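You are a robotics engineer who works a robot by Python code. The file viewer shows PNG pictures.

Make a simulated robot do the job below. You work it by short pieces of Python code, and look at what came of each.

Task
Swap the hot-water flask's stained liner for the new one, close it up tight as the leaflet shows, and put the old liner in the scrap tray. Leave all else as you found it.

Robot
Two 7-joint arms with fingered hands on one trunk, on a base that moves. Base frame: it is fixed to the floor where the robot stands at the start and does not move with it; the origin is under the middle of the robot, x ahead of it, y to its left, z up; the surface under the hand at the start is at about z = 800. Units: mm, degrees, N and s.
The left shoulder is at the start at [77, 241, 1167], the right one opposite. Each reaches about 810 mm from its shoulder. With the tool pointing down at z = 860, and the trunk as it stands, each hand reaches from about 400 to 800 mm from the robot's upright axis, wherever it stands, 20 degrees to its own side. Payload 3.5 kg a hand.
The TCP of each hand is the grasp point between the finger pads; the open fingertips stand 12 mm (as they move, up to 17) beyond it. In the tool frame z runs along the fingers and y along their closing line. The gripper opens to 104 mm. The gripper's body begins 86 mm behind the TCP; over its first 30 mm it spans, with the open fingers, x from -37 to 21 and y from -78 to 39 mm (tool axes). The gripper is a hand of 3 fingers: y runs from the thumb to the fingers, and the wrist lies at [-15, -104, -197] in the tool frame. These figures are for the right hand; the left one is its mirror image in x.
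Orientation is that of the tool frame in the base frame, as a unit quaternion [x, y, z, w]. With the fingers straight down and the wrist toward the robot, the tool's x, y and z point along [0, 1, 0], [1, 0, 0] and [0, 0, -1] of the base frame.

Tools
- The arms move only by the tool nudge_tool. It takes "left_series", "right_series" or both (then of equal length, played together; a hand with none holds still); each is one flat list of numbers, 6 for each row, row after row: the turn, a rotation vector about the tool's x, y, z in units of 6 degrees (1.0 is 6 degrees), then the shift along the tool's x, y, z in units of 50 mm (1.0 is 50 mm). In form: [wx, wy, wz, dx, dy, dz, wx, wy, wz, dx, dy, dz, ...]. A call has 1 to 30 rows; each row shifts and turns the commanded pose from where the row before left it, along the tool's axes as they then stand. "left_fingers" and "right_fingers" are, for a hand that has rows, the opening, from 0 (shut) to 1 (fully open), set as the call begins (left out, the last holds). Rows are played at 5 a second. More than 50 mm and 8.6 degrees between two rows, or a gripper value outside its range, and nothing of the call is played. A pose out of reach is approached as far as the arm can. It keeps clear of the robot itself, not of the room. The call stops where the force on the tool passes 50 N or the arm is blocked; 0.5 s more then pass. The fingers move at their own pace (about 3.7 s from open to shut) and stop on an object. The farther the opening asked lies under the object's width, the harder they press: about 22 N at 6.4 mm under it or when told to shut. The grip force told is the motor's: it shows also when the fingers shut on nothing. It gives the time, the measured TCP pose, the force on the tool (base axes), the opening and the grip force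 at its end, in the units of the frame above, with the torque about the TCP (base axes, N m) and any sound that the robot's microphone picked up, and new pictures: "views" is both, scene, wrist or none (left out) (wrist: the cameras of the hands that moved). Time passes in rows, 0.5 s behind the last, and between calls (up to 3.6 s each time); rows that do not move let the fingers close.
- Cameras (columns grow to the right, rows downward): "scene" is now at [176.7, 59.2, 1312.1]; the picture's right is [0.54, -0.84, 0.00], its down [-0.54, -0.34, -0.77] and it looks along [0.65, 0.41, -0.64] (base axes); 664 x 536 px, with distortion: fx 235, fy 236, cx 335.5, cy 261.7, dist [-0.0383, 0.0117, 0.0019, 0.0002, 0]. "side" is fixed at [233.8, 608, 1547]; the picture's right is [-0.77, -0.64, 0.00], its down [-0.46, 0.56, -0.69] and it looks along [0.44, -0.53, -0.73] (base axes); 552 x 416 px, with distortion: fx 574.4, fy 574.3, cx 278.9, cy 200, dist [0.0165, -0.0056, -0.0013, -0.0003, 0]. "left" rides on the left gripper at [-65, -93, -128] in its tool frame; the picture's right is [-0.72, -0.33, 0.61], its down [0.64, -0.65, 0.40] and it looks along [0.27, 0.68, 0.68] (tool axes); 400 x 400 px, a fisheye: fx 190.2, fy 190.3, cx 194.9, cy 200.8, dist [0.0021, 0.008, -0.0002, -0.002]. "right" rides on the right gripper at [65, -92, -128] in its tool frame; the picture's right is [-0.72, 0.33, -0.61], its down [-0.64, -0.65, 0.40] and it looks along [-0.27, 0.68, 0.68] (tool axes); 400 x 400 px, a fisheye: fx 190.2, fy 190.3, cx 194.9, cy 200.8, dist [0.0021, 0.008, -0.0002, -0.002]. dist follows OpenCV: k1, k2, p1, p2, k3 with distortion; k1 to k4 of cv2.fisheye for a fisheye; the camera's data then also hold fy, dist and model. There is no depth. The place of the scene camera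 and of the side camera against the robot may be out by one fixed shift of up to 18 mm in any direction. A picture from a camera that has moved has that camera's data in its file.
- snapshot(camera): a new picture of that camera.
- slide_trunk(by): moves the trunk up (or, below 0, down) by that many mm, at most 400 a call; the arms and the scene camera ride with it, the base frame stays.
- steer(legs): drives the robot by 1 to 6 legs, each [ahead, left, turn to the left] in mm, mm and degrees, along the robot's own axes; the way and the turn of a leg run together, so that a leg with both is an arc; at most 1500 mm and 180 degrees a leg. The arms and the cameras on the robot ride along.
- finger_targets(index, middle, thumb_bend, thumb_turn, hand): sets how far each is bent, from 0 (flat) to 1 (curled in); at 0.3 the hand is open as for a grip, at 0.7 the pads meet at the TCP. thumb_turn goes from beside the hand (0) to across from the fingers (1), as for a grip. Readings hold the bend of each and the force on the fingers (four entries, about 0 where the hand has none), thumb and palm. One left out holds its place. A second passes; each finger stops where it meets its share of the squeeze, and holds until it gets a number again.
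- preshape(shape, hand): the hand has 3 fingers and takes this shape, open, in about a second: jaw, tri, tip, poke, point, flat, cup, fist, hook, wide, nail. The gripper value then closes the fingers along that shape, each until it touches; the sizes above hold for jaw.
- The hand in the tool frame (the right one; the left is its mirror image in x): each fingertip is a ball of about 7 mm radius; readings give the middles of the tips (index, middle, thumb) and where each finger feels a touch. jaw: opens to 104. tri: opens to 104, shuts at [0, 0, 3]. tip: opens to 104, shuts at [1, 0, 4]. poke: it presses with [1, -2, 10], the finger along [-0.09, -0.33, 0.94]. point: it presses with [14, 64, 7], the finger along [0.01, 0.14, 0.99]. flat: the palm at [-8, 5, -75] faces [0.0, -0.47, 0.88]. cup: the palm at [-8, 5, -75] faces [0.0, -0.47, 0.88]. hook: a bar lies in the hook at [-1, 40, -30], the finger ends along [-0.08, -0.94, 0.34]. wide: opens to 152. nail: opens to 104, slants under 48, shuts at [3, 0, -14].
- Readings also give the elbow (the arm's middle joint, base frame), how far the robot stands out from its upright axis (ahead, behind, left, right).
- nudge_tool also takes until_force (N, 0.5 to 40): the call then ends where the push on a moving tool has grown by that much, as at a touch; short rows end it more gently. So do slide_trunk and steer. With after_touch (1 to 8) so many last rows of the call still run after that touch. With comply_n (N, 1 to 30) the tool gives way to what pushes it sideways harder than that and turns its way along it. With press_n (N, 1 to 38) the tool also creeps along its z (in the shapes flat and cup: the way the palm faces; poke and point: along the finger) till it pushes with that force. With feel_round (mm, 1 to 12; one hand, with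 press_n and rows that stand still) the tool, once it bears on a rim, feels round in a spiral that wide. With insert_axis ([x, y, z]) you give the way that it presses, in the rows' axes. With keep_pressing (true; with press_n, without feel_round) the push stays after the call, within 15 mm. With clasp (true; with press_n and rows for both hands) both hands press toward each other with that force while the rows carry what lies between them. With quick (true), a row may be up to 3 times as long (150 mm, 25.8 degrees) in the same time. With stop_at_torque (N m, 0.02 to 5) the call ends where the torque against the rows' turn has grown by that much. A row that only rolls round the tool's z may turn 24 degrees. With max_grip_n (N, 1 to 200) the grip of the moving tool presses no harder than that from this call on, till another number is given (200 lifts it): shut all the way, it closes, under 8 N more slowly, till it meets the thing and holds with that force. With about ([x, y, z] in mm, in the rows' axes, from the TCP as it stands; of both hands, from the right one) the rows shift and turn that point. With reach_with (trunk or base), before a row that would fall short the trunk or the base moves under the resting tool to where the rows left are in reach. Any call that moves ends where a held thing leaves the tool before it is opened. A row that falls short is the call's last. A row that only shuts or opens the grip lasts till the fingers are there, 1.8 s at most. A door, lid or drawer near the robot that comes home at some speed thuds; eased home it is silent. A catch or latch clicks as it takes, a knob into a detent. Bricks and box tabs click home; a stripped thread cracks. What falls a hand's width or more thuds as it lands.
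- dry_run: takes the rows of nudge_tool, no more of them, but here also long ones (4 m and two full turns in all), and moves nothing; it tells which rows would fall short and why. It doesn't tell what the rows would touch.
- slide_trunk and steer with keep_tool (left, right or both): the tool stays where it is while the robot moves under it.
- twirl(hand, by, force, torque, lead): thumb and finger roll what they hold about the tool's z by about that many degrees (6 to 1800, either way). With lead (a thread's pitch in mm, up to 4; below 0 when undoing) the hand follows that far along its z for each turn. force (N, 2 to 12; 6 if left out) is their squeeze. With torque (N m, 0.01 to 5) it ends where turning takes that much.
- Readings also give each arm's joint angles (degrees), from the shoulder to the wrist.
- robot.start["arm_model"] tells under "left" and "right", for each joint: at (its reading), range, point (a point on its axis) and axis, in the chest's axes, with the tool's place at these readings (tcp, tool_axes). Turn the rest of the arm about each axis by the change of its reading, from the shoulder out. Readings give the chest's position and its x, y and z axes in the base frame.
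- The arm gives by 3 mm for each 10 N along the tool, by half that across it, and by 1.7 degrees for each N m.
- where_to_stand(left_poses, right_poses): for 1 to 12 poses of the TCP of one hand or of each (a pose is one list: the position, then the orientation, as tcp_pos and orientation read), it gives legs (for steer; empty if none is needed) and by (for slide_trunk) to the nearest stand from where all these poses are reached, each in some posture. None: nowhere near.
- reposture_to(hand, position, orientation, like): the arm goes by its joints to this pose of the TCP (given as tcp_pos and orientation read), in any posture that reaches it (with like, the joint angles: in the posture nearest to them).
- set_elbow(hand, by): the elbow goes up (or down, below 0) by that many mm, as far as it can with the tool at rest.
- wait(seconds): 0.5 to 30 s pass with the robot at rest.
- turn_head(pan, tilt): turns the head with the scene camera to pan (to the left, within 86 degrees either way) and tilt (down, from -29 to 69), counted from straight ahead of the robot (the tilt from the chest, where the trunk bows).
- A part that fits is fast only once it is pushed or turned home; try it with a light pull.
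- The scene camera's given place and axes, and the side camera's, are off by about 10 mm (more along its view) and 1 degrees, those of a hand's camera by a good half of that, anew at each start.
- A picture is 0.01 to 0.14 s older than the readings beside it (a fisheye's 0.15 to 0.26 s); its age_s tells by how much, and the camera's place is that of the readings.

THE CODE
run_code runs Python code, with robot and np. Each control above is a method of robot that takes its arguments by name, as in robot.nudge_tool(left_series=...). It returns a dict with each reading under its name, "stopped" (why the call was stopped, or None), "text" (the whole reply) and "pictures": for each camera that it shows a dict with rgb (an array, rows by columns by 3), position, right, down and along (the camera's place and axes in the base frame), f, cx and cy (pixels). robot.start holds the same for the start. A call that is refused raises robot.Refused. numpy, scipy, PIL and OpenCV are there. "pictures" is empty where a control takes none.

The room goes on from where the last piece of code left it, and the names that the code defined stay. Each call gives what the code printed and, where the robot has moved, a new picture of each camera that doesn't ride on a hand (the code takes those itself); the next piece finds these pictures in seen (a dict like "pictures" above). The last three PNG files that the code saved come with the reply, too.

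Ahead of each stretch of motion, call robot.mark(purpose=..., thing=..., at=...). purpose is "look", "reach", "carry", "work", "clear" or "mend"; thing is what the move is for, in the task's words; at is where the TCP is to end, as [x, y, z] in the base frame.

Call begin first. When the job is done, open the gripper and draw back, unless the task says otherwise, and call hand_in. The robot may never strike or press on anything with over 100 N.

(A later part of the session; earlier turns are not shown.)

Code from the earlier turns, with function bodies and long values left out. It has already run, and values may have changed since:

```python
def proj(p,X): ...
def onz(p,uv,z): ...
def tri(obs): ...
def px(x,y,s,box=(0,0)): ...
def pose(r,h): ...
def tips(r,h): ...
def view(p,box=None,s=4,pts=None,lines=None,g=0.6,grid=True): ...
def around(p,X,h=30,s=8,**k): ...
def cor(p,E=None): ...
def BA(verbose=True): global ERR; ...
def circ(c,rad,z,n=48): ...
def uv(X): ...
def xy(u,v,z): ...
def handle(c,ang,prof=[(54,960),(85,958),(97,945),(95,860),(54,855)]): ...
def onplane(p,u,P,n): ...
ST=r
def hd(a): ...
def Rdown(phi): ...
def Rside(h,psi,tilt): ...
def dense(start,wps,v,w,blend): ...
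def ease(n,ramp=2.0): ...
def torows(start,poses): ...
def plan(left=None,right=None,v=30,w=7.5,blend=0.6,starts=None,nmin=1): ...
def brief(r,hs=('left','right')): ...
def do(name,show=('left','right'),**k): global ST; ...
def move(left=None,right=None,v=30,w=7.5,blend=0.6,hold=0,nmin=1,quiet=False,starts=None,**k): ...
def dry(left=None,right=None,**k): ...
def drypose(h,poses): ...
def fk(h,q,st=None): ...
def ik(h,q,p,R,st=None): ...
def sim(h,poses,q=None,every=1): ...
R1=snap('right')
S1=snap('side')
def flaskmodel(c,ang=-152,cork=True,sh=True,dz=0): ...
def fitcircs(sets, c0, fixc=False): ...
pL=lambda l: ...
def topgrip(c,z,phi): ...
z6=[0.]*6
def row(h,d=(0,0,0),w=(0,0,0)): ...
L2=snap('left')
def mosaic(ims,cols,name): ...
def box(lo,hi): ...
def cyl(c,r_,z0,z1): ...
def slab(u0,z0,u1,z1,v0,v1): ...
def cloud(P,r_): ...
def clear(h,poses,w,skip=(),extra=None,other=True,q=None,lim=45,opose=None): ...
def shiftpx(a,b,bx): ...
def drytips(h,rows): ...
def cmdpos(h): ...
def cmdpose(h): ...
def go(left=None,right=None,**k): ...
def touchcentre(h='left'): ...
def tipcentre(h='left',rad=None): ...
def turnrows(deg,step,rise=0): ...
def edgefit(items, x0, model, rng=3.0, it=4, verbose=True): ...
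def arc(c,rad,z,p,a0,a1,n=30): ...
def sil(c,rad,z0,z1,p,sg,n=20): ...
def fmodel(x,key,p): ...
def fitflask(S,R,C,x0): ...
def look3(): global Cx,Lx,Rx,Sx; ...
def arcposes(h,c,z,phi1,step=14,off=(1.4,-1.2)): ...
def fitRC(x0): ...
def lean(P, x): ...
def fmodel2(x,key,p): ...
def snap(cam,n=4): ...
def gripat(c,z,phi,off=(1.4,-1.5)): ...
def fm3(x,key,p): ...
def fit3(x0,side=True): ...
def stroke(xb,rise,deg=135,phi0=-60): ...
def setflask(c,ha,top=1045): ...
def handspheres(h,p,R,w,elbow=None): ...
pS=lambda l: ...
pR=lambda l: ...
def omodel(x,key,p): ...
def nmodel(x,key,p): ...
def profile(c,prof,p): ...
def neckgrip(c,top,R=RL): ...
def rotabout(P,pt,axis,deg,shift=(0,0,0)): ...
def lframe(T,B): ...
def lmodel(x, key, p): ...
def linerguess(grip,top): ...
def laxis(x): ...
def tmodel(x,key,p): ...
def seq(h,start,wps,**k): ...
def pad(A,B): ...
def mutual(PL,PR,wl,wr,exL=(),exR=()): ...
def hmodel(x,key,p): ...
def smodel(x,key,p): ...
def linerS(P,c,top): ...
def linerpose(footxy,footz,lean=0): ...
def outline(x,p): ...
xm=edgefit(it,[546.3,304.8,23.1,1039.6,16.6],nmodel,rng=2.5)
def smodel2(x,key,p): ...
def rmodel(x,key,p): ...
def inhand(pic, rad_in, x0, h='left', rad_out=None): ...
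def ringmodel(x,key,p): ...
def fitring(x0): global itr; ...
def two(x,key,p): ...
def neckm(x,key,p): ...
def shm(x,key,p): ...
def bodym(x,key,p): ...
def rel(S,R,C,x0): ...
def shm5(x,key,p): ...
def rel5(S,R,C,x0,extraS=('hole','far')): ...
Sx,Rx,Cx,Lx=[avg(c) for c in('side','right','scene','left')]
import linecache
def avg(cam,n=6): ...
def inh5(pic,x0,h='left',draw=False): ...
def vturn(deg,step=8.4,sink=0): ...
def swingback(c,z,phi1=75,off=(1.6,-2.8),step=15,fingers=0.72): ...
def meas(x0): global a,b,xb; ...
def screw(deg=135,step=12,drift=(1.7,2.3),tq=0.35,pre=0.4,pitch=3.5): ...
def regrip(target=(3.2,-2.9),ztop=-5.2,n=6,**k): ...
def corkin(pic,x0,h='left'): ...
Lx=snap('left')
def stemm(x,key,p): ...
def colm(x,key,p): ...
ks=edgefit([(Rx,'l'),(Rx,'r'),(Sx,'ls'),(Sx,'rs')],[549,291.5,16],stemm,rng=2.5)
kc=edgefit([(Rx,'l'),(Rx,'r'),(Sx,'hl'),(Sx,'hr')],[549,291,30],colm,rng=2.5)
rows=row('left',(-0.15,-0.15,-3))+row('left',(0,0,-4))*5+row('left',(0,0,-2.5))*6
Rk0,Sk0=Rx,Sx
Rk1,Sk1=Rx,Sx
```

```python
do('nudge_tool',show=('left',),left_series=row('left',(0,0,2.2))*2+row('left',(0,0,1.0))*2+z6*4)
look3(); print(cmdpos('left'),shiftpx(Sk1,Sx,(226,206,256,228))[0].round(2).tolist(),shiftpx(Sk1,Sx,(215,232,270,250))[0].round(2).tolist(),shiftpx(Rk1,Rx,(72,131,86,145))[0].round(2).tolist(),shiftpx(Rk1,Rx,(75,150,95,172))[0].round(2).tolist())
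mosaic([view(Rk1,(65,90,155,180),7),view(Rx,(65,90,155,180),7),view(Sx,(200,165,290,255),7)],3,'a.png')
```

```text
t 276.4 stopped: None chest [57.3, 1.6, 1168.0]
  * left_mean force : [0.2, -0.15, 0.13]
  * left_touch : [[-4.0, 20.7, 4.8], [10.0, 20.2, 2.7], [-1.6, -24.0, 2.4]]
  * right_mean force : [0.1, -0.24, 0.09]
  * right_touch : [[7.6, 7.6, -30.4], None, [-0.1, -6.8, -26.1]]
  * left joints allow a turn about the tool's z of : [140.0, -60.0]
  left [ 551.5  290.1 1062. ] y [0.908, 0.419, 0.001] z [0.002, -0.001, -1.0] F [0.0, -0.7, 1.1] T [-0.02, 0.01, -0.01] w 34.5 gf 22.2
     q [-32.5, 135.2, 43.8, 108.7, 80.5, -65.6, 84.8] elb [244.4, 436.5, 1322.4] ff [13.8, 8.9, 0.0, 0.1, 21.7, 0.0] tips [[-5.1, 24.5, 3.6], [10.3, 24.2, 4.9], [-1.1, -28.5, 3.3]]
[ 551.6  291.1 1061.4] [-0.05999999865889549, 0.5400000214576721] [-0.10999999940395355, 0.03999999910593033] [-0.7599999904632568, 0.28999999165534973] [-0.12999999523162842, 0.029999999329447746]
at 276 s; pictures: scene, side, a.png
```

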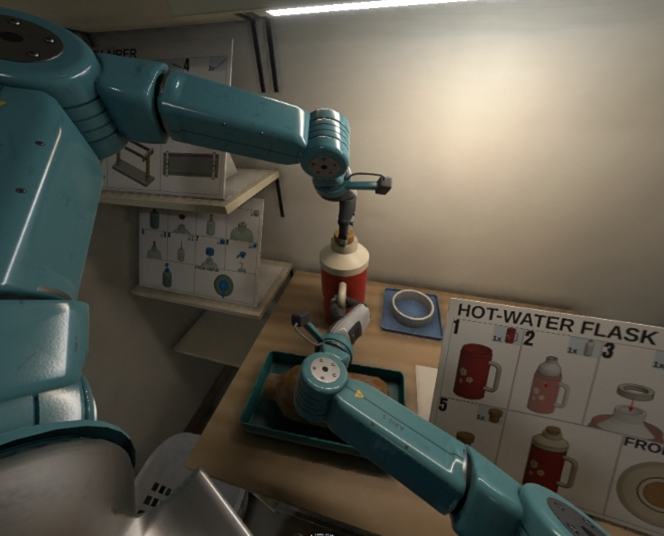

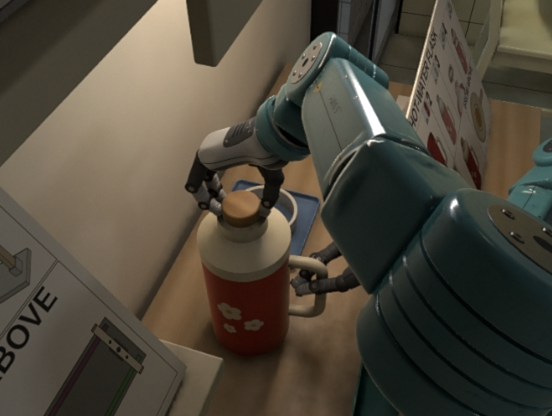

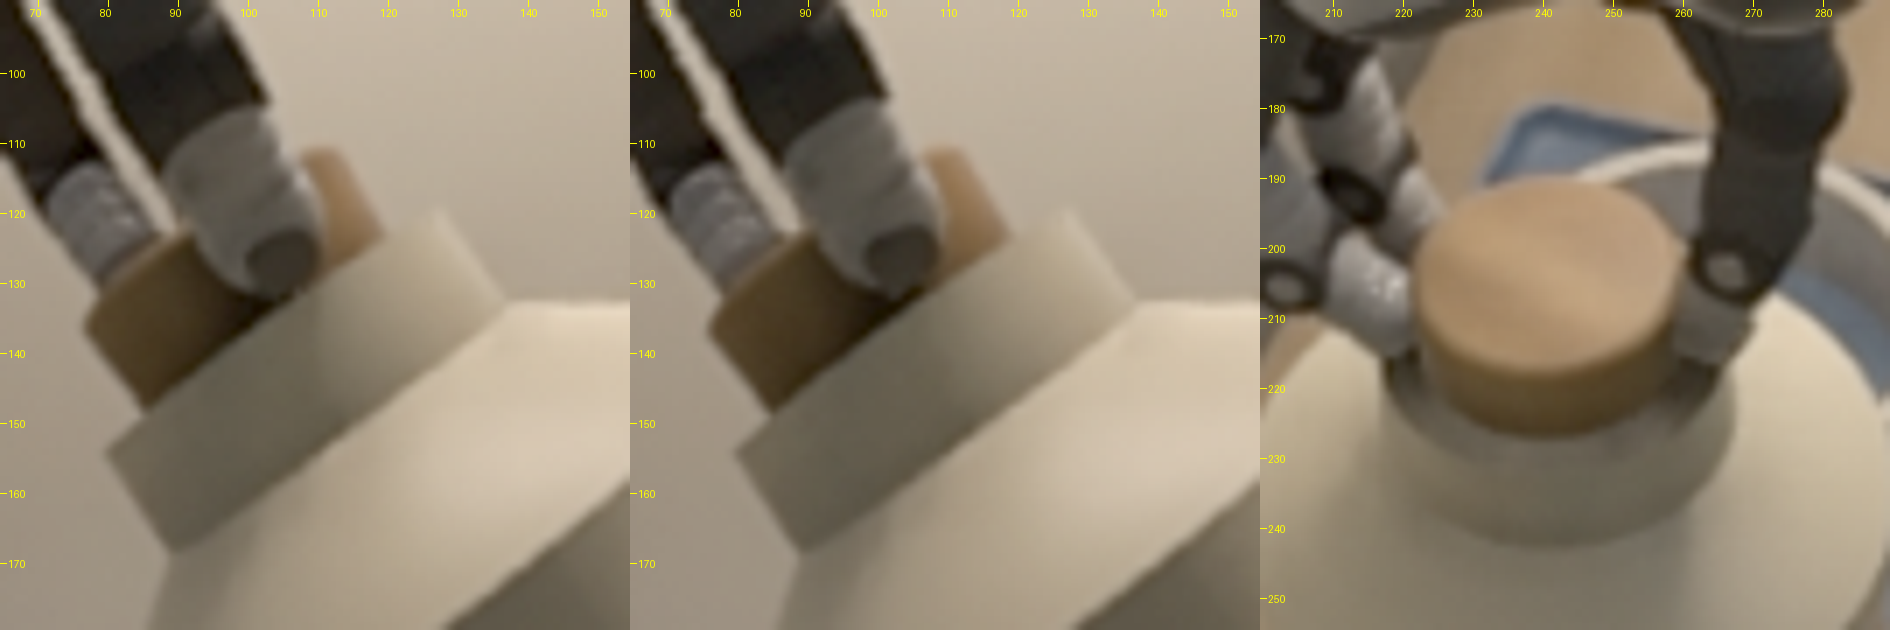

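```python
Rk2,Sk2=Rx,Sx
do('nudge_tool',show=('left',),left_series=row('left',(0,0,0.75))*2+z6*4)
look3(); print(cmdpos('left'),shiftpx(Sk2,Sx,(226,206,256,228))[0].round(2),shiftpx(Sk2,Sx,(215,232,270,250))[0].round(2),shiftpx(Rk2,Rx,(72,131,86,145))[0].round(2),shiftpx(Rk2,Rx,(75,150,95,172))[0].round(2))
mosaic([view(Rk2,(65,90,155,180),7),view(Rx,(65,90,155,180),7),view(Sx,(200,165,290,255),7)],3,'a.png')
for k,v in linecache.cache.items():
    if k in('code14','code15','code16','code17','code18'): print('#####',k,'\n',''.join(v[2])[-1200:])
```

```text
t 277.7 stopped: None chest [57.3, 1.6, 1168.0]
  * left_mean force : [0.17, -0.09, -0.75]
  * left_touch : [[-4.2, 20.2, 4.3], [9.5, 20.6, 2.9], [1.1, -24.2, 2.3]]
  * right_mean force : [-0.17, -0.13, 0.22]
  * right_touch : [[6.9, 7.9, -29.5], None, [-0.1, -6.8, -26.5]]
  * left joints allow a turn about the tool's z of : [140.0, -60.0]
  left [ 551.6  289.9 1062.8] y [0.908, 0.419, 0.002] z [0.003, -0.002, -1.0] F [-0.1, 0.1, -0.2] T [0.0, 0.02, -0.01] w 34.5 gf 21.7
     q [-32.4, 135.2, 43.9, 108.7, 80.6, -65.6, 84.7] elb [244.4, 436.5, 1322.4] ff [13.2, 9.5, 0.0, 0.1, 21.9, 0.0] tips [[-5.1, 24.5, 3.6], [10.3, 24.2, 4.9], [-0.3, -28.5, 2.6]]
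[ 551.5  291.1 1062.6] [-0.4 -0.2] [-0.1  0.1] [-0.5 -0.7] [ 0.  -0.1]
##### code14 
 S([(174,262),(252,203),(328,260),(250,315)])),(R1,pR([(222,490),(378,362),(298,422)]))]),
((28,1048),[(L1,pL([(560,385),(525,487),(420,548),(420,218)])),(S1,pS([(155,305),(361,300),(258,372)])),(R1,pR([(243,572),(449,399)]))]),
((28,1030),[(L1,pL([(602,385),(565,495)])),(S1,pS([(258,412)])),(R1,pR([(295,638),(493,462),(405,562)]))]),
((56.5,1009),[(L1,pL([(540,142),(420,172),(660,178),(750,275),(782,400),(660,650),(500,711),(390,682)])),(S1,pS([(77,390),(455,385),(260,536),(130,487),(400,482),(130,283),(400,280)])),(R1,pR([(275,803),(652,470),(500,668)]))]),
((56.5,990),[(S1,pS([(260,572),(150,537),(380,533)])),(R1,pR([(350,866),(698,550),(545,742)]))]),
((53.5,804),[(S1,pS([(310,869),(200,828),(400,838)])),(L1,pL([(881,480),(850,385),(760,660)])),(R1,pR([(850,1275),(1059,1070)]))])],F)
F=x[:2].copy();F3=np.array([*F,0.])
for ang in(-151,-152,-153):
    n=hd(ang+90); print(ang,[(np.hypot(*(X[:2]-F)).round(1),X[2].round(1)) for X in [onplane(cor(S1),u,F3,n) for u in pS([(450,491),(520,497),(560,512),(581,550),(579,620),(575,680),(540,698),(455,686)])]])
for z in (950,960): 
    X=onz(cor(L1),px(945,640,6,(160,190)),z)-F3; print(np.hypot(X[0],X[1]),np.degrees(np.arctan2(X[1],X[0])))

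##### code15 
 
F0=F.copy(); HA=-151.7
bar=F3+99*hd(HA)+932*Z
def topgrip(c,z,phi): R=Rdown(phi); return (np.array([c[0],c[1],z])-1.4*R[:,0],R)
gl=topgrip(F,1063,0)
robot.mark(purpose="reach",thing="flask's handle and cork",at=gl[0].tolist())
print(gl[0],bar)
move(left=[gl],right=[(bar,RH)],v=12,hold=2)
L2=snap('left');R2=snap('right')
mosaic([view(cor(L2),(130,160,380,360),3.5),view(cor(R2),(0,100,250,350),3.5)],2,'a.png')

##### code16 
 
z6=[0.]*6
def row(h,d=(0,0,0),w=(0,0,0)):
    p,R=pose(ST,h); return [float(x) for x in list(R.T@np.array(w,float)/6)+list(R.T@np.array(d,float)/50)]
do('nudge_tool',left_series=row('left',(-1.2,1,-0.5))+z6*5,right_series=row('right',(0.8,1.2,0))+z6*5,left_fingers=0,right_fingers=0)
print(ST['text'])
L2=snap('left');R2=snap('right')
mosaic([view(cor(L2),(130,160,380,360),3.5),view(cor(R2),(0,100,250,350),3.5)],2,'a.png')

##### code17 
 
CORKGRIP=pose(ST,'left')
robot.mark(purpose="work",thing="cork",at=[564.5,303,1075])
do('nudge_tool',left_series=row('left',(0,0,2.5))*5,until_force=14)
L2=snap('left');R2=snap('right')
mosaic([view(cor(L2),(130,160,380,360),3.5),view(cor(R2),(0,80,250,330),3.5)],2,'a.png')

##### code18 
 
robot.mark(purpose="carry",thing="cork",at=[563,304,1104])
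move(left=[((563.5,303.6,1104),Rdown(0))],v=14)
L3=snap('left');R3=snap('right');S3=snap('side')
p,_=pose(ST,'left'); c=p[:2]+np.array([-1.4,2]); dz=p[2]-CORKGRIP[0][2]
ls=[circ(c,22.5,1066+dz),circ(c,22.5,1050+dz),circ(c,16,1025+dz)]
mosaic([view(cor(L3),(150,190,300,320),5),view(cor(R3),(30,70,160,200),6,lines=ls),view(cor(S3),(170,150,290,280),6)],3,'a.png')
at 278 s; pictures: scene, side, a.png
```

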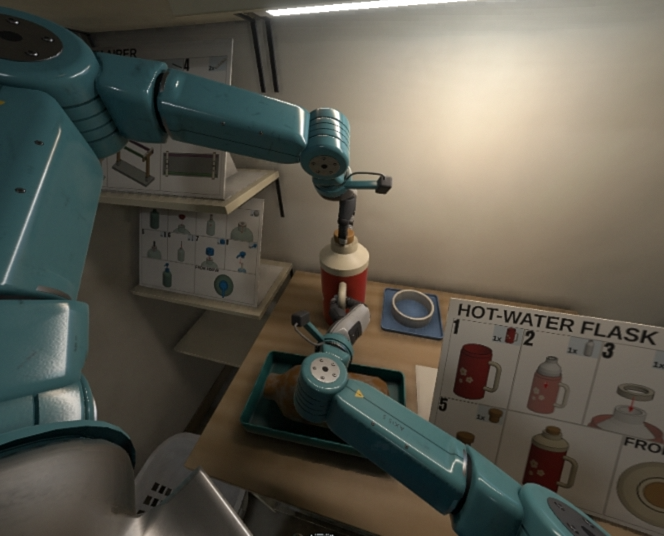

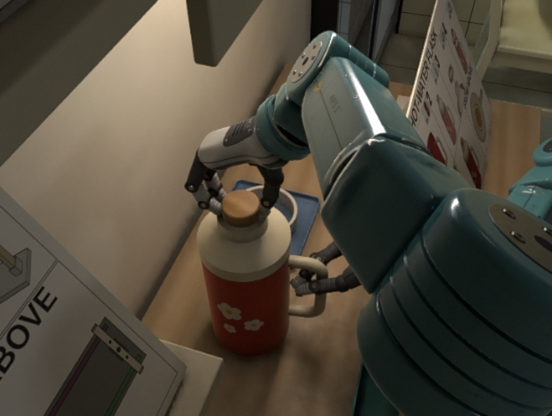

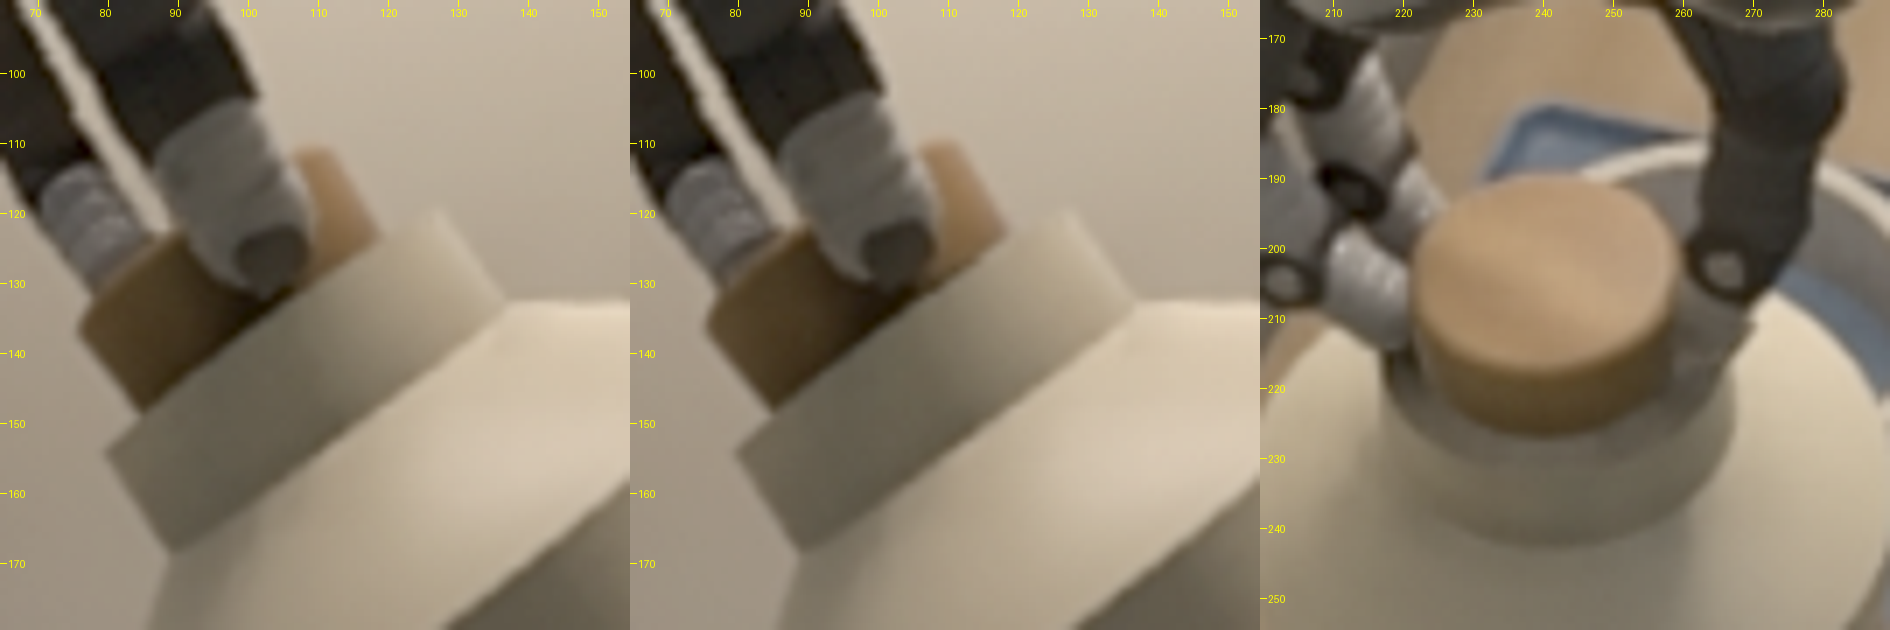

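```python
print('liner mouth',xm)
def ckm(x,key,p):
    c=x[:2]; k=x[3:5]
    return {'cl':lambda:sil(c,30.3,1035+x[2],1046+x[2],p,-1,8),'cr':lambda:sil(c,30.3,1035+x[2],1046+x[2],p,1,8),'ct':lambda:arc(c,30.3,1048+x[2],p,-75,75,30),'rim':lambda:arc(c,58,1009+x[2],p,-65,65),
      'kl':lambda:sil(k,22.3,1051+x[2],1060+x[2],p,-1,8),'kr':lambda:sil(k,22.3,1051+x[2],1060+x[2],p,1,8),'kt':lambda:arc(k,21.5,1048+x[2]+x[5],p,-60,-12,14),'kt2':lambda:arc(k,21.5,1048+x[2]+x[5],p,52,68,5),'kfar':lambda:arc(k,21.5,1048+x[2]+x[5],p,130,230,20)}[key]()
def depth(S,R,c):
    its=[(R,k) for k in('cl','cr','ct','rim','kl','kr','kt','kt2')]+[(S,k) for k in('rim','kl','kr','kfar')]
    x=edgefit(its,[*c,0,*c,16.5],ckm,rng=2.5); return x,its
x1,i1=depth(S1,R1,(564.5,305.5)); x2,i2=depth(Sk1,Rk1,(549.7,291)); x3,i3=depth(Sx,Rx,(549.7,291)); x4,_=depth(Sk0,Rk0,(549.7,291)); x5_,_=depth(Sk2,Rk2,(549.7,291))
u=proj(cor(R1),[564.5,305.5,1050])[0]
mosaic([view(cor(R1),(u[0]-32,u[1]-32,u[0]+32,u[1]+32),10,lines=[ckm(x1,k,p) for p,k in i1 if p is R1]),view(cor(Rk1),(65,95,145,175),8,lines=[ckm(x2,k,p) for p,k in i2 if p is Rk1])],2,'a.png')
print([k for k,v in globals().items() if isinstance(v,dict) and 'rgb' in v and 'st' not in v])
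view(robot.start['pictures']['scene'],(400,290,664,536),5).save('b.png')
import os; print(os.listdir('.'))
```

```text
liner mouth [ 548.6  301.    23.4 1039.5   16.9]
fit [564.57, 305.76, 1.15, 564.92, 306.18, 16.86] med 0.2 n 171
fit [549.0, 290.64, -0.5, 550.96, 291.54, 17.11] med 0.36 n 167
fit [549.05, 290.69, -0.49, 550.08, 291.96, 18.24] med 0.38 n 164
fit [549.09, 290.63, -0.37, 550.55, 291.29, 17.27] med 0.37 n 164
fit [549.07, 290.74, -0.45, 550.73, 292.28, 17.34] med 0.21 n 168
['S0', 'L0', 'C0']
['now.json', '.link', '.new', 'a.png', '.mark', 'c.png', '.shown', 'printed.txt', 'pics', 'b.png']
at 278 s; pictures: a.png, b.png
```

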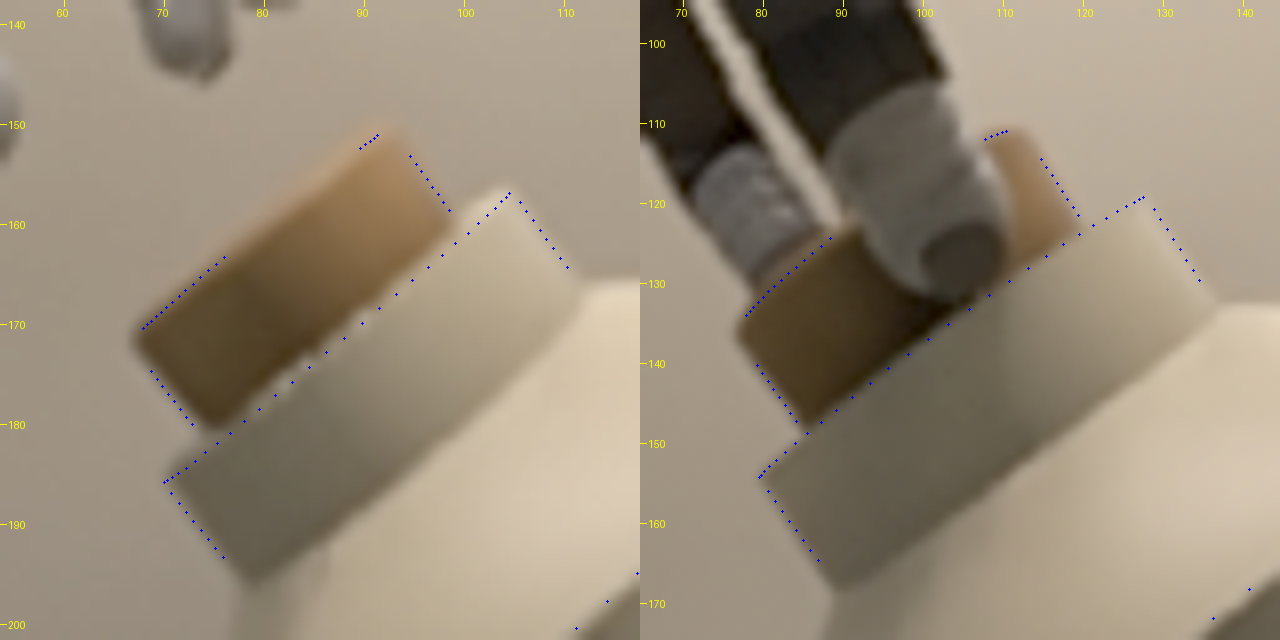

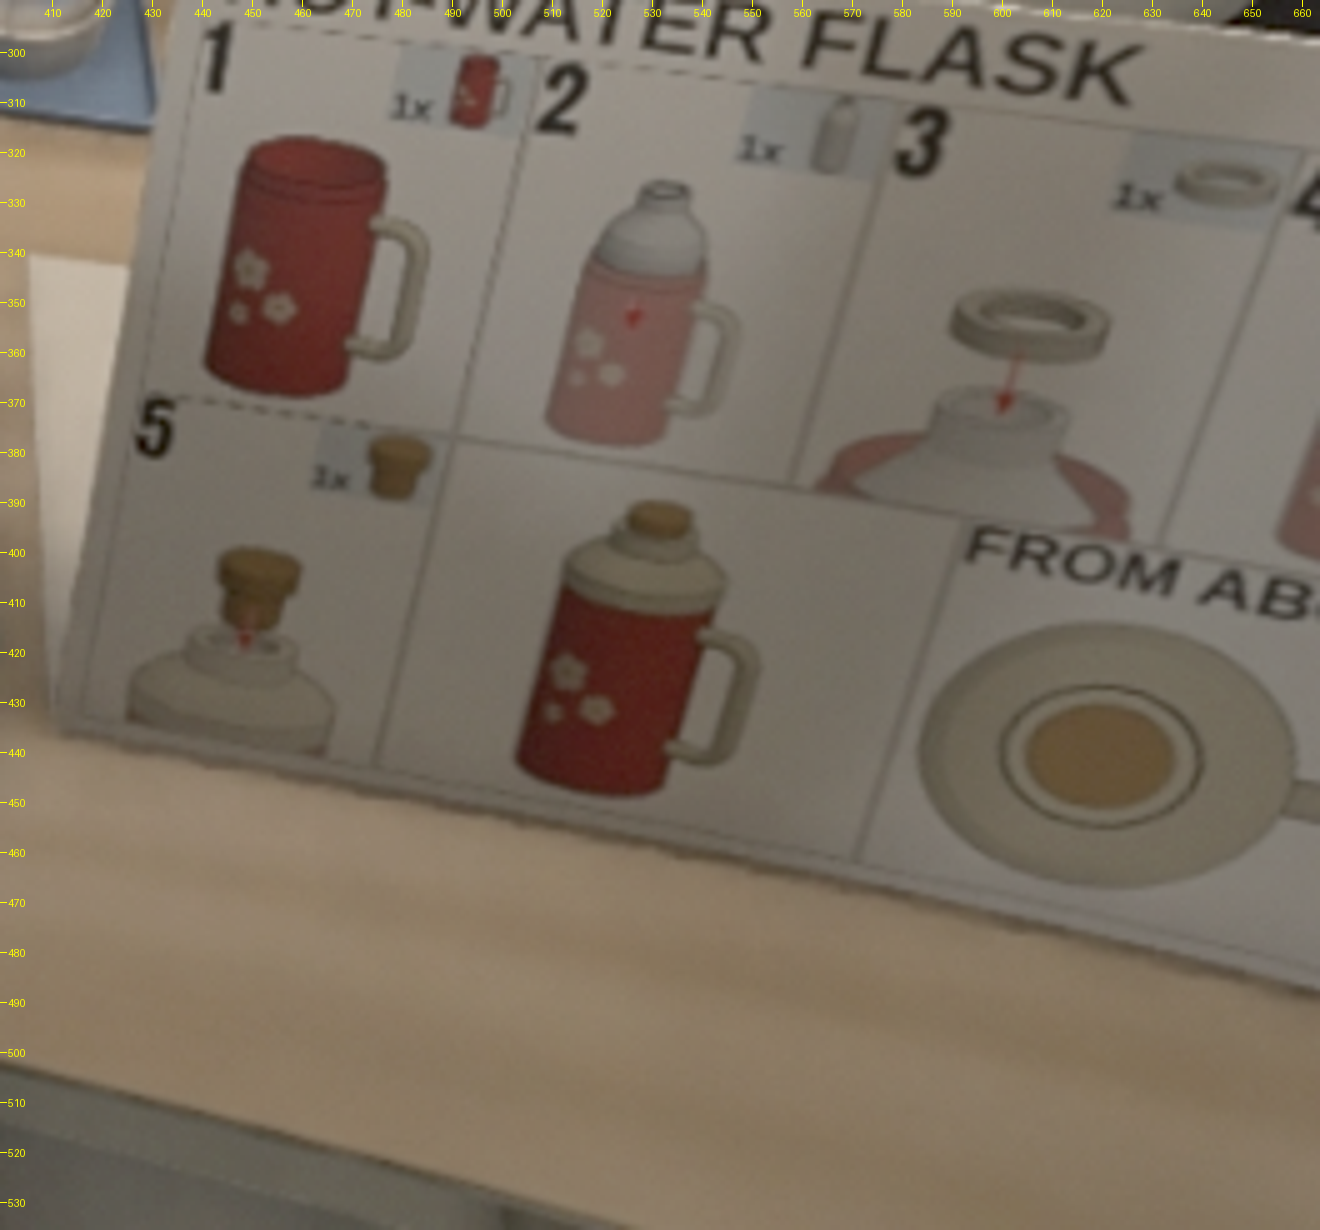

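```python
robot.mark(purpose='work',thing='cork of the flask',at=[550.9,290.3,1064])
do('nudge_tool',show=('left',),left_series=z6*2+row('left',(-0.3,-0.4,1.3))*2,left_fingers=0.47)
do('nudge_tool',show=('left',),left_series=z6*5,left_fingers=0)
look3(); print(cmdpos('left'),tipcentre()); x3,i3=depth(Sx,Rx,(549.7,291))
mosaic([view(Rx,(65,90,155,180),7),view(Sx,(200,165,290,255),7),view(Lx,(160,195,260,295),6.2)],3,'a.png')
```

```text
t 279.6 stopped: None chest [57.2, 1.5, 1168.0]
  * right_touch : [[7.3, 7.7, -29.9], None, [1.5, -7.9, -26.8]]
  * left joints allow a turn about the tool's z of : [140.0, -60.0]
  left [ 551.5  289.8 1064. ] y [0.908, 0.419, 0.002] z [0.003, -0.002, -1.0] F [-0.8, -0.3, 0.2] T [-0.03, -0.01, 0.02] w 48.6 gf 0.1
     q [-32.2, 135.4, 44.0, 108.6, 80.9, -65.8, 84.6] elb [245.6, 436.4, 1323.1] ff [0.0, 0.1, 0.0, 0.0, 0.0, 0.0] tips [[-5.9, 30.9, 3.6], [11.3, 30.8, 4.6], [-0.9, -32.8, 3.2]]
t 281.4 stopped: None chest [57.3, 1.6, 1168.0]
  * left_mean force : [0.12, 0.01, 0.06]
  * left_touch : [[-5.1, 19.8, 4.5], [9.4, 20.1, 3.4], [-0.2, -23.1, 3.3]]
  * right_mean force : [-0.27, 0.07, -0.08]
  * right_touch : [[6.2, 7.5, -30.1], None, [1.9, -6.7, -25.9]]
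  * left joints allow a turn about the tool's z of : [140.0, -60.0]
  left [ 551.4  289.8 1063.8] y [0.908, 0.419, 0.001] z [0.002, -0.001, -1.0] F [-0.2, 0.4, -0.3] T [0.03, 0.0, -0.07] w 34.9 gf 22.0
     q [-32.2, 135.4, 44.0, 108.6, 80.9, -65.8, 84.6] elb [245.6, 436.4, 1323.1] ff [13.6, 7.6, 0.0, 0.1, 20.8, 0.0] tips [[-6.0, 25.0, 3.9], [11.3, 24.9, 3.9], [-0.1, -27.5, 2.5]]
[ 551.1  289.9 1064.9] (array([ 549.7,  290.4, 1060.6]), array([ 1.3, -1.3,  3.2]))
fit [548.91, 290.55, -0.45, 550.41, 291.16, 17.46] med 0.21 n 164
at 281 s; pictures: scene, side, a.png
```

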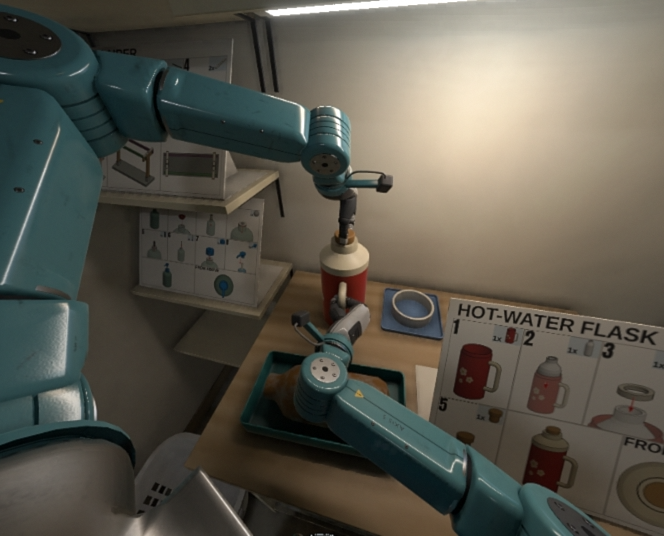

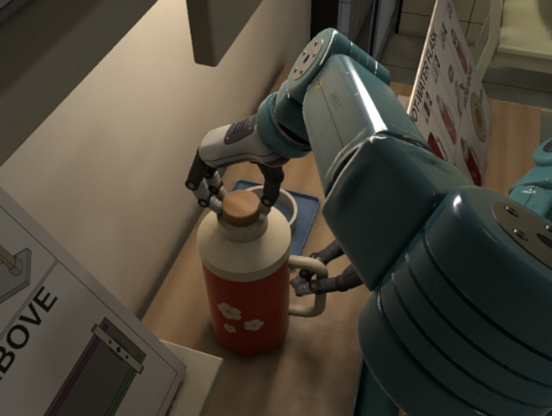

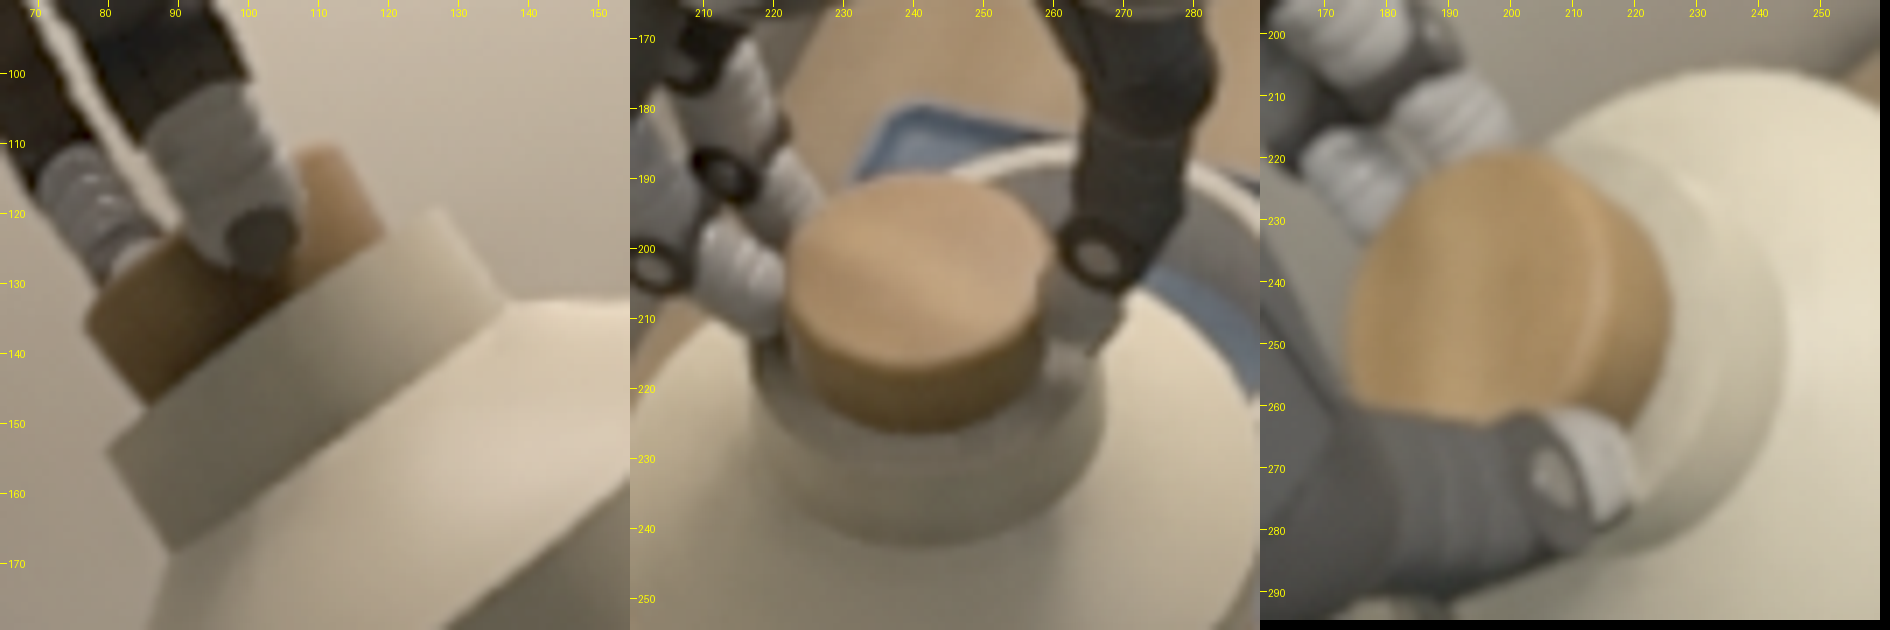

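```python
up=[4,7,8,7,3]; dn=[3,7,8,6,3,2]+[1.5]*9
rows=sum([row('left',(-0.12,0,d)) for d in up],[])+sum([row('left',(0,0,-d)) for d in dn],[])+z6*3
do('nudge_tool',left_series=rows,until_force=25)
print([l for l in ST['text'].split('\n') if not l.startswith(('left_','right_'))][7:])
look3(); Rk3,Sk3=Rx,Sx; print(cmdpos('left'),tipcentre()); x3,i3=depth(Sx,Rx,(549.7,291))
mosaic([view(Rx,(65,90,155,180),7),view(Sx,(200,165,290,255),7),view(Lx,(160,195,260,295),6.2)],3,'a.png')
```

```text
t 286.7 stopped: None chest [56.5, 1.3, 1168.0]
  * left_mean force : [-1.12, 0.24, 12.4]
  * left_touch : [[-6.1, 21.2, 4.9], [9.3, 21.0, 4.3], [-0.9, -22.7, 2.1]]
  * right_mean force : [1.41, 0.07, -0.2]
  * right_touch : [[6.3, 7.4, -28.1], None, [1.7, -7.0, -26.5]]
  * left joints allow a turn about the tool's z of : [140.0, -60.0]
  left [ 551.6  289.6 1058.1] y [0.908, 0.419, 0.008] z [0.011, -0.005, -1.0] F [-0.6, -0.4, 13.5] T [-0.01, -0.06, 0.03] w 34.9 gf 22.3
     q [-32.3, 135.5, 43.1, 109.4, 79.6, -64.8, 86.1] elb [245.6, 436.4, 1323.1] ff [18.0, 8.6, 0.0, 0.0, 22.8, 0.1] tips [[-6.3, 23.6, 3.8], [11.3, 24.9, 3.9], [-1.2, -26.8, 3.1]]
  right [477.  264.3 931.2] y [0.839, -0.544, -0.005] z [0.508, 0.787, -0.35] F [0.2, 0.5, -0.2] T [0.04, 0.03, 0.02] w 0.0 gf 10.4
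     q [56.3, -18.5, -87.8, 77.5, -25.0, -77.1, 157.6] elb [283.2, -116.7, 978.5] ff [3.3, 0.0, 0.0, 0.0, 2.7, 0.0] tips [[5.9, 3.2, 4.7], [-11.4, 3.3, 2.0], [-0.1, -4.5, 3.1]]
['head pan, tilt: [34.9, 36.0]']
[ 550.8  289.7 1051.5] (array([ 550.2,  289.6, 1054.6]), array([ 0.7, -1.3,  3.5]))
fit [549.38, 290.29, -0.82, 550.28, 290.68, 17.09] med 0.2 n 161
at 287 s; pictures: scene, side, a.png
```

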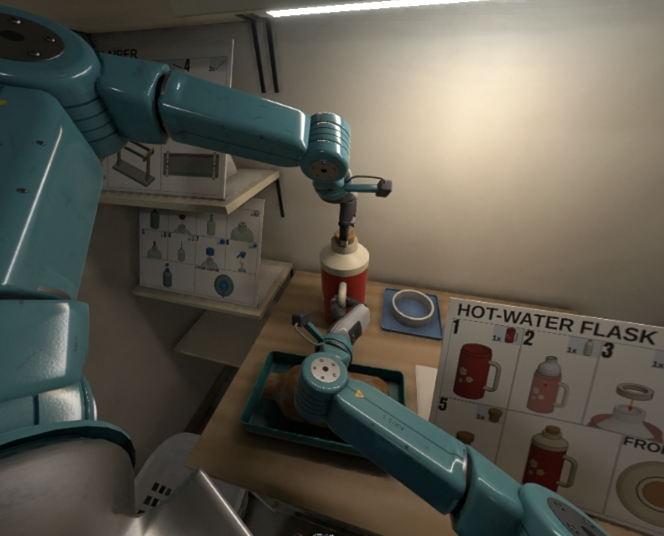

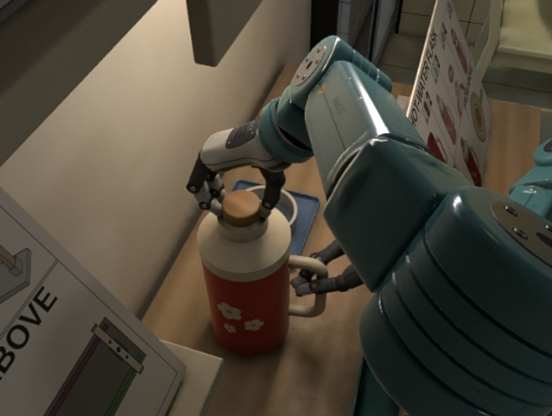

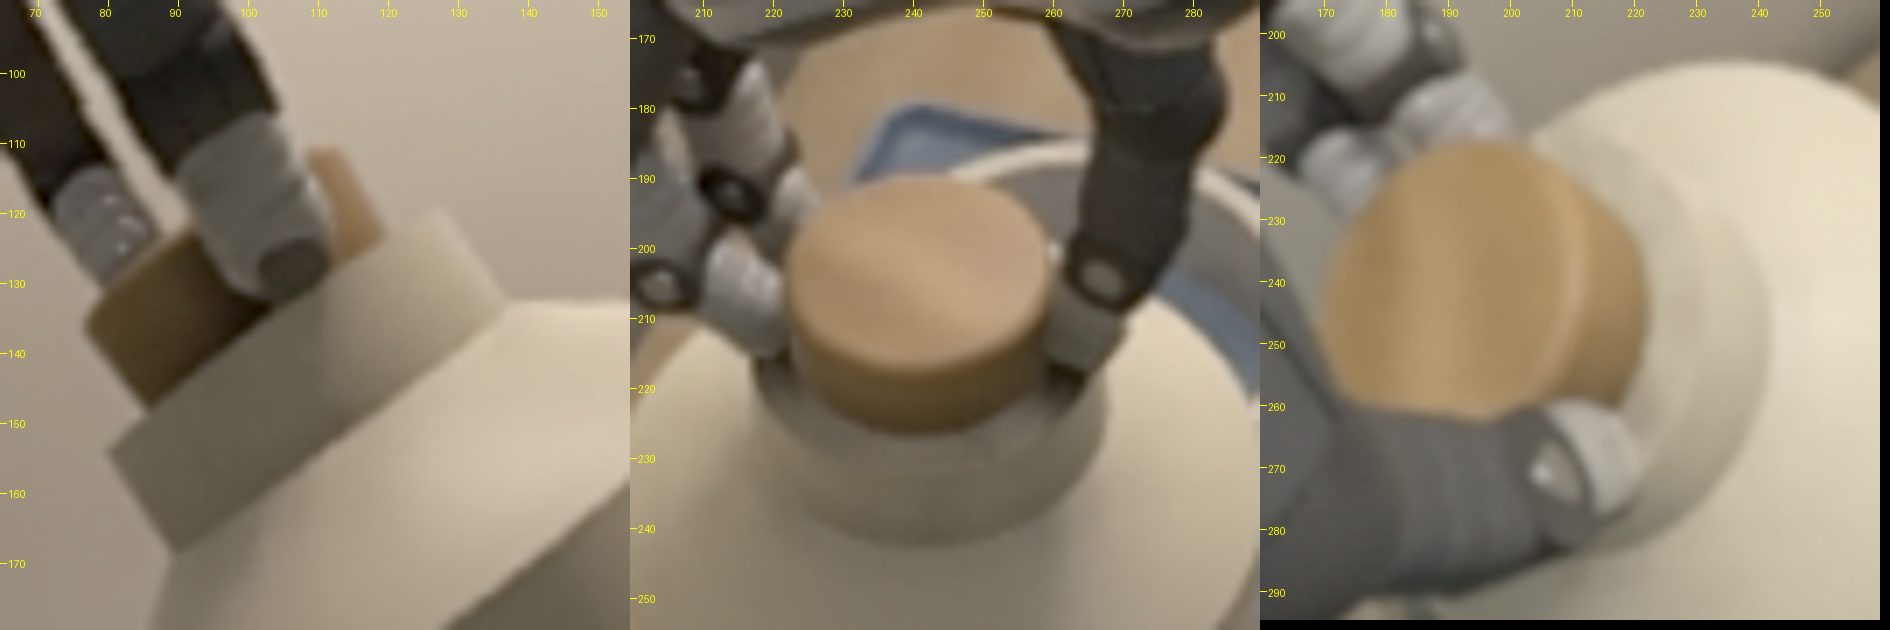

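```python
do('nudge_tool',show=('left',),left_series=row('left',(0,0,3.0))*2+row('left',(0,0,2.0))+row('left',(0,0,1.3))*2+z6*4)
print([l for l in ST['text'].split('\n') if not l.startswith(('left_','right_'))][7:])
look3(); print(cmdpos('left'),shiftpx(Rk3,Rx,(72,131,86,145))[0].round(2),shiftpx(Rk3,Rx,(75,150,95,172))[0].round(2)); x3,i3=depth(Sx,Rx,(549.7,291))
mosaic([view(Rk3,(65,90,155,180),7),view(Rx,(65,90,155,180),7),view(Sx,(200,165,290,255),7)],3,'a.png')
```

```text
t 288.6 stopped: None chest [57.3, 1.6, 1168.0]
  * left_mean force : [0.22, -0.13, -0.08]
  * left_touch : [[-4.9, 20.2, 3.6], [9.5, 21.0, 3.9], [0.3, -22.7, 3.2]]
  * right_mean force : [-0.2, -0.42, -0.15]
  * right_touch : [[6.8, 8.5, -30.0], None, [1.3, -7.2, -27.7]]
  * left joints allow a turn about the tool's z of : [140.0, -60.0]
  left [ 551.   289.3 1063.3] y [0.907, 0.421, -0.001] z [0.001, -0.006, -1.0] F [0.0, 0.3, -0.2] T [0.02, 0.01, 0.0] w 34.3 gf 22.1
     q [-31.8, 135.6, 43.2, 108.9, 80.9, -65.3, 85.0] elb [241.4, 439.2, 1325.3] ff [13.5, 8.1, 0.0, 0.0, 20.7, 0.1] tips [[-6.3, 23.6, 3.8], [11.3, 24.9, 3.9], [0.5, -27.2, 2.8]]
['head pan, tilt: [34.9, 36.0]']
[ 551.1  289.5 1062.2] [-3.  -1.6] [-0.3  0.1]
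fit [549.37, 290.41, -0.85, 549.72, 291.96, 20.28] med 0.21 n 163
at 289 s; pictures: scene, side, a.png
```

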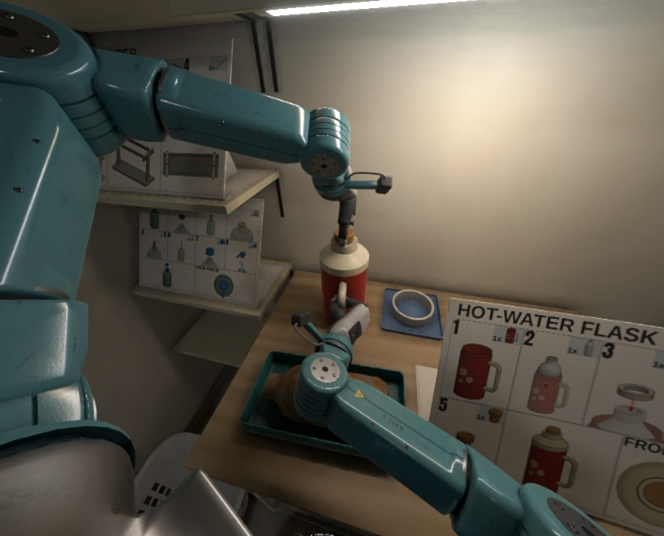

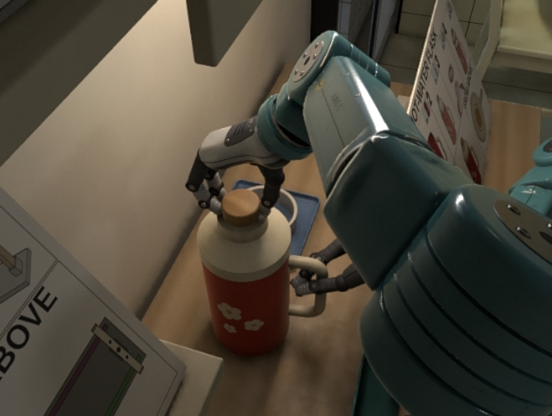

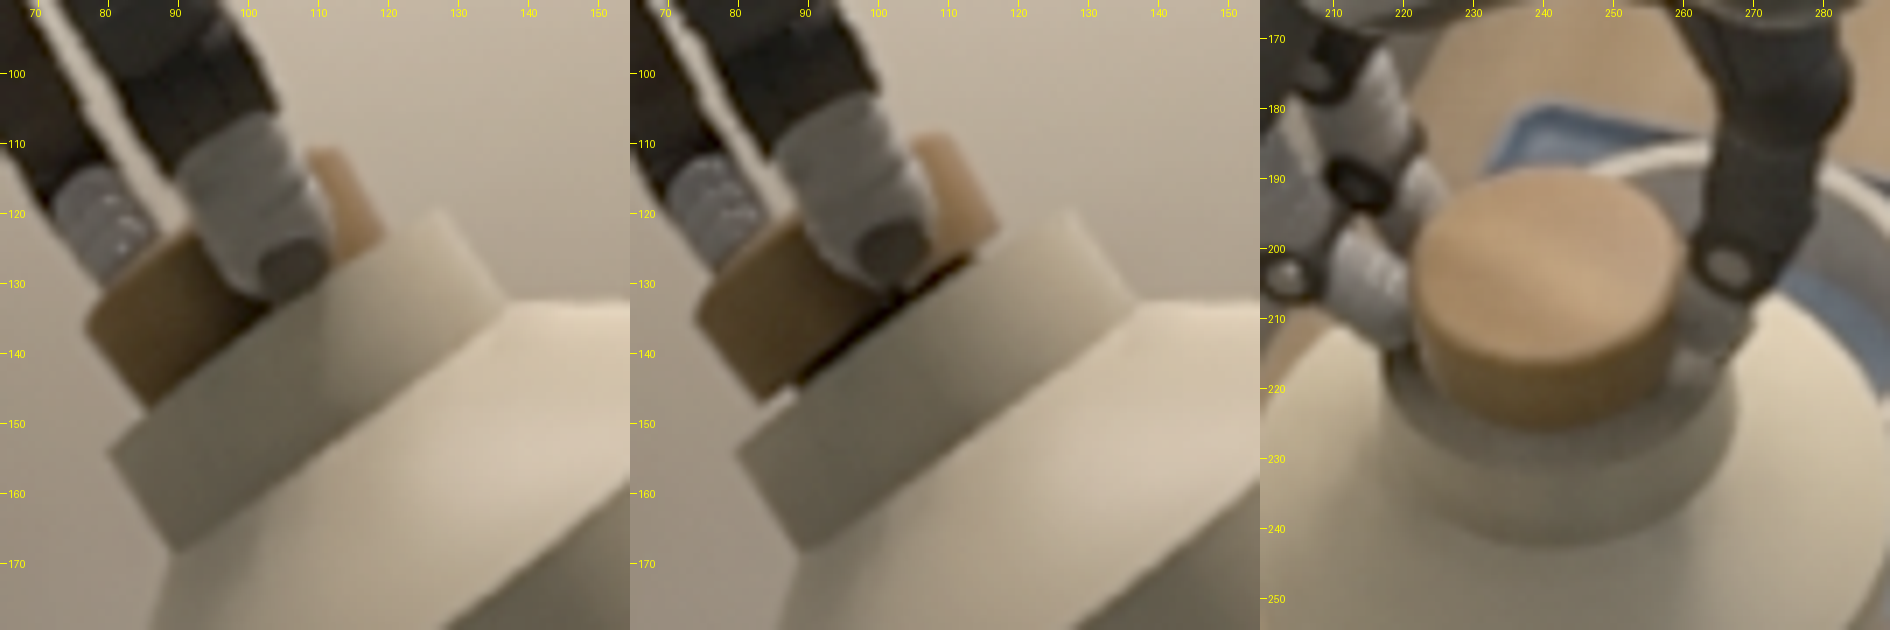

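```python
robot.mark(purpose='work',thing='cork of the flask',at=[551.4,288.8,1058])
up=[4,7,8,7,3]
do('nudge_tool',show=('left',),left_series=sum([row('left',(0.06,-0.16,d)) for d in up],[])+z6*4)
Fbase=ST['left_mean force']
look3()
ks=edgefit([(Rx,'l'),(Rx,'r'),(Sx,'ls'),(Sx,'rs')],[549.7,291,16.2],lambda x,k,p:stemm(x,k,p)-[0,0,2],rng=2.5)
kc=edgefit([(Rx,'l'),(Rx,'r'),(Sx,'hl'),(Sx,'hr')],[549.6,290.7,30.4],colm,rng=2.5)
print(ks[:2]-kc[:2],cmdpos('left'))
mosaic([view(Rx,(50,80,140,170),7),view(Sx,(200,150,290,240),7),view(Lx,(160,195,260,295),6.2)],3,'a.png')
```

```text
t 290.5 stopped: None chest [57.3, 1.6, 1168.0]
  * left_mean force : [-0.08, 0.12, -0.41]
  * left_touch : [[-5.9, 20.4, 3.7], [9.6, 21.3, 3.9], [0.5, -23.1, 2.2]]
  * right_mean force : [0.03, -0.13, -0.33]
  * right_touch : [[6.7, 7.7, -29.3], None, [1.7, -7.1, -27.3]]
  * left joints allow a turn about the tool's z of : [140.0, -50.0]
  left [ 551.   288.3 1090.7] y [0.907, 0.421, -0.001] z [0.001, -0.006, -1.0] F [0.3, -0.2, 0.6] T [-0.01, -0.01, -0.03] w 34.3 gf 22.4
     q [-29.2, 136.3, 44.6, 106.8, 85.0, -67.4, 81.5] elb [236.2, 434.8, 1332.4] ff [13.6, 8.1, 0.0, 0.0, 20.6, 0.0] tips [[-6.3, 23.6, 3.8], [11.3, 24.9, 3.9], [0.5, -27.2, 2.8]]
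fit [549.61, 290.26, 16.33] med 0.02 n 35
fit [549.48, 290.42, 30.47] med 0.2 n 34
[ 0.1 -0.2] [ 551.5  288.7 1091.2]
at 291 s; pictures: scene, side, a.png
```

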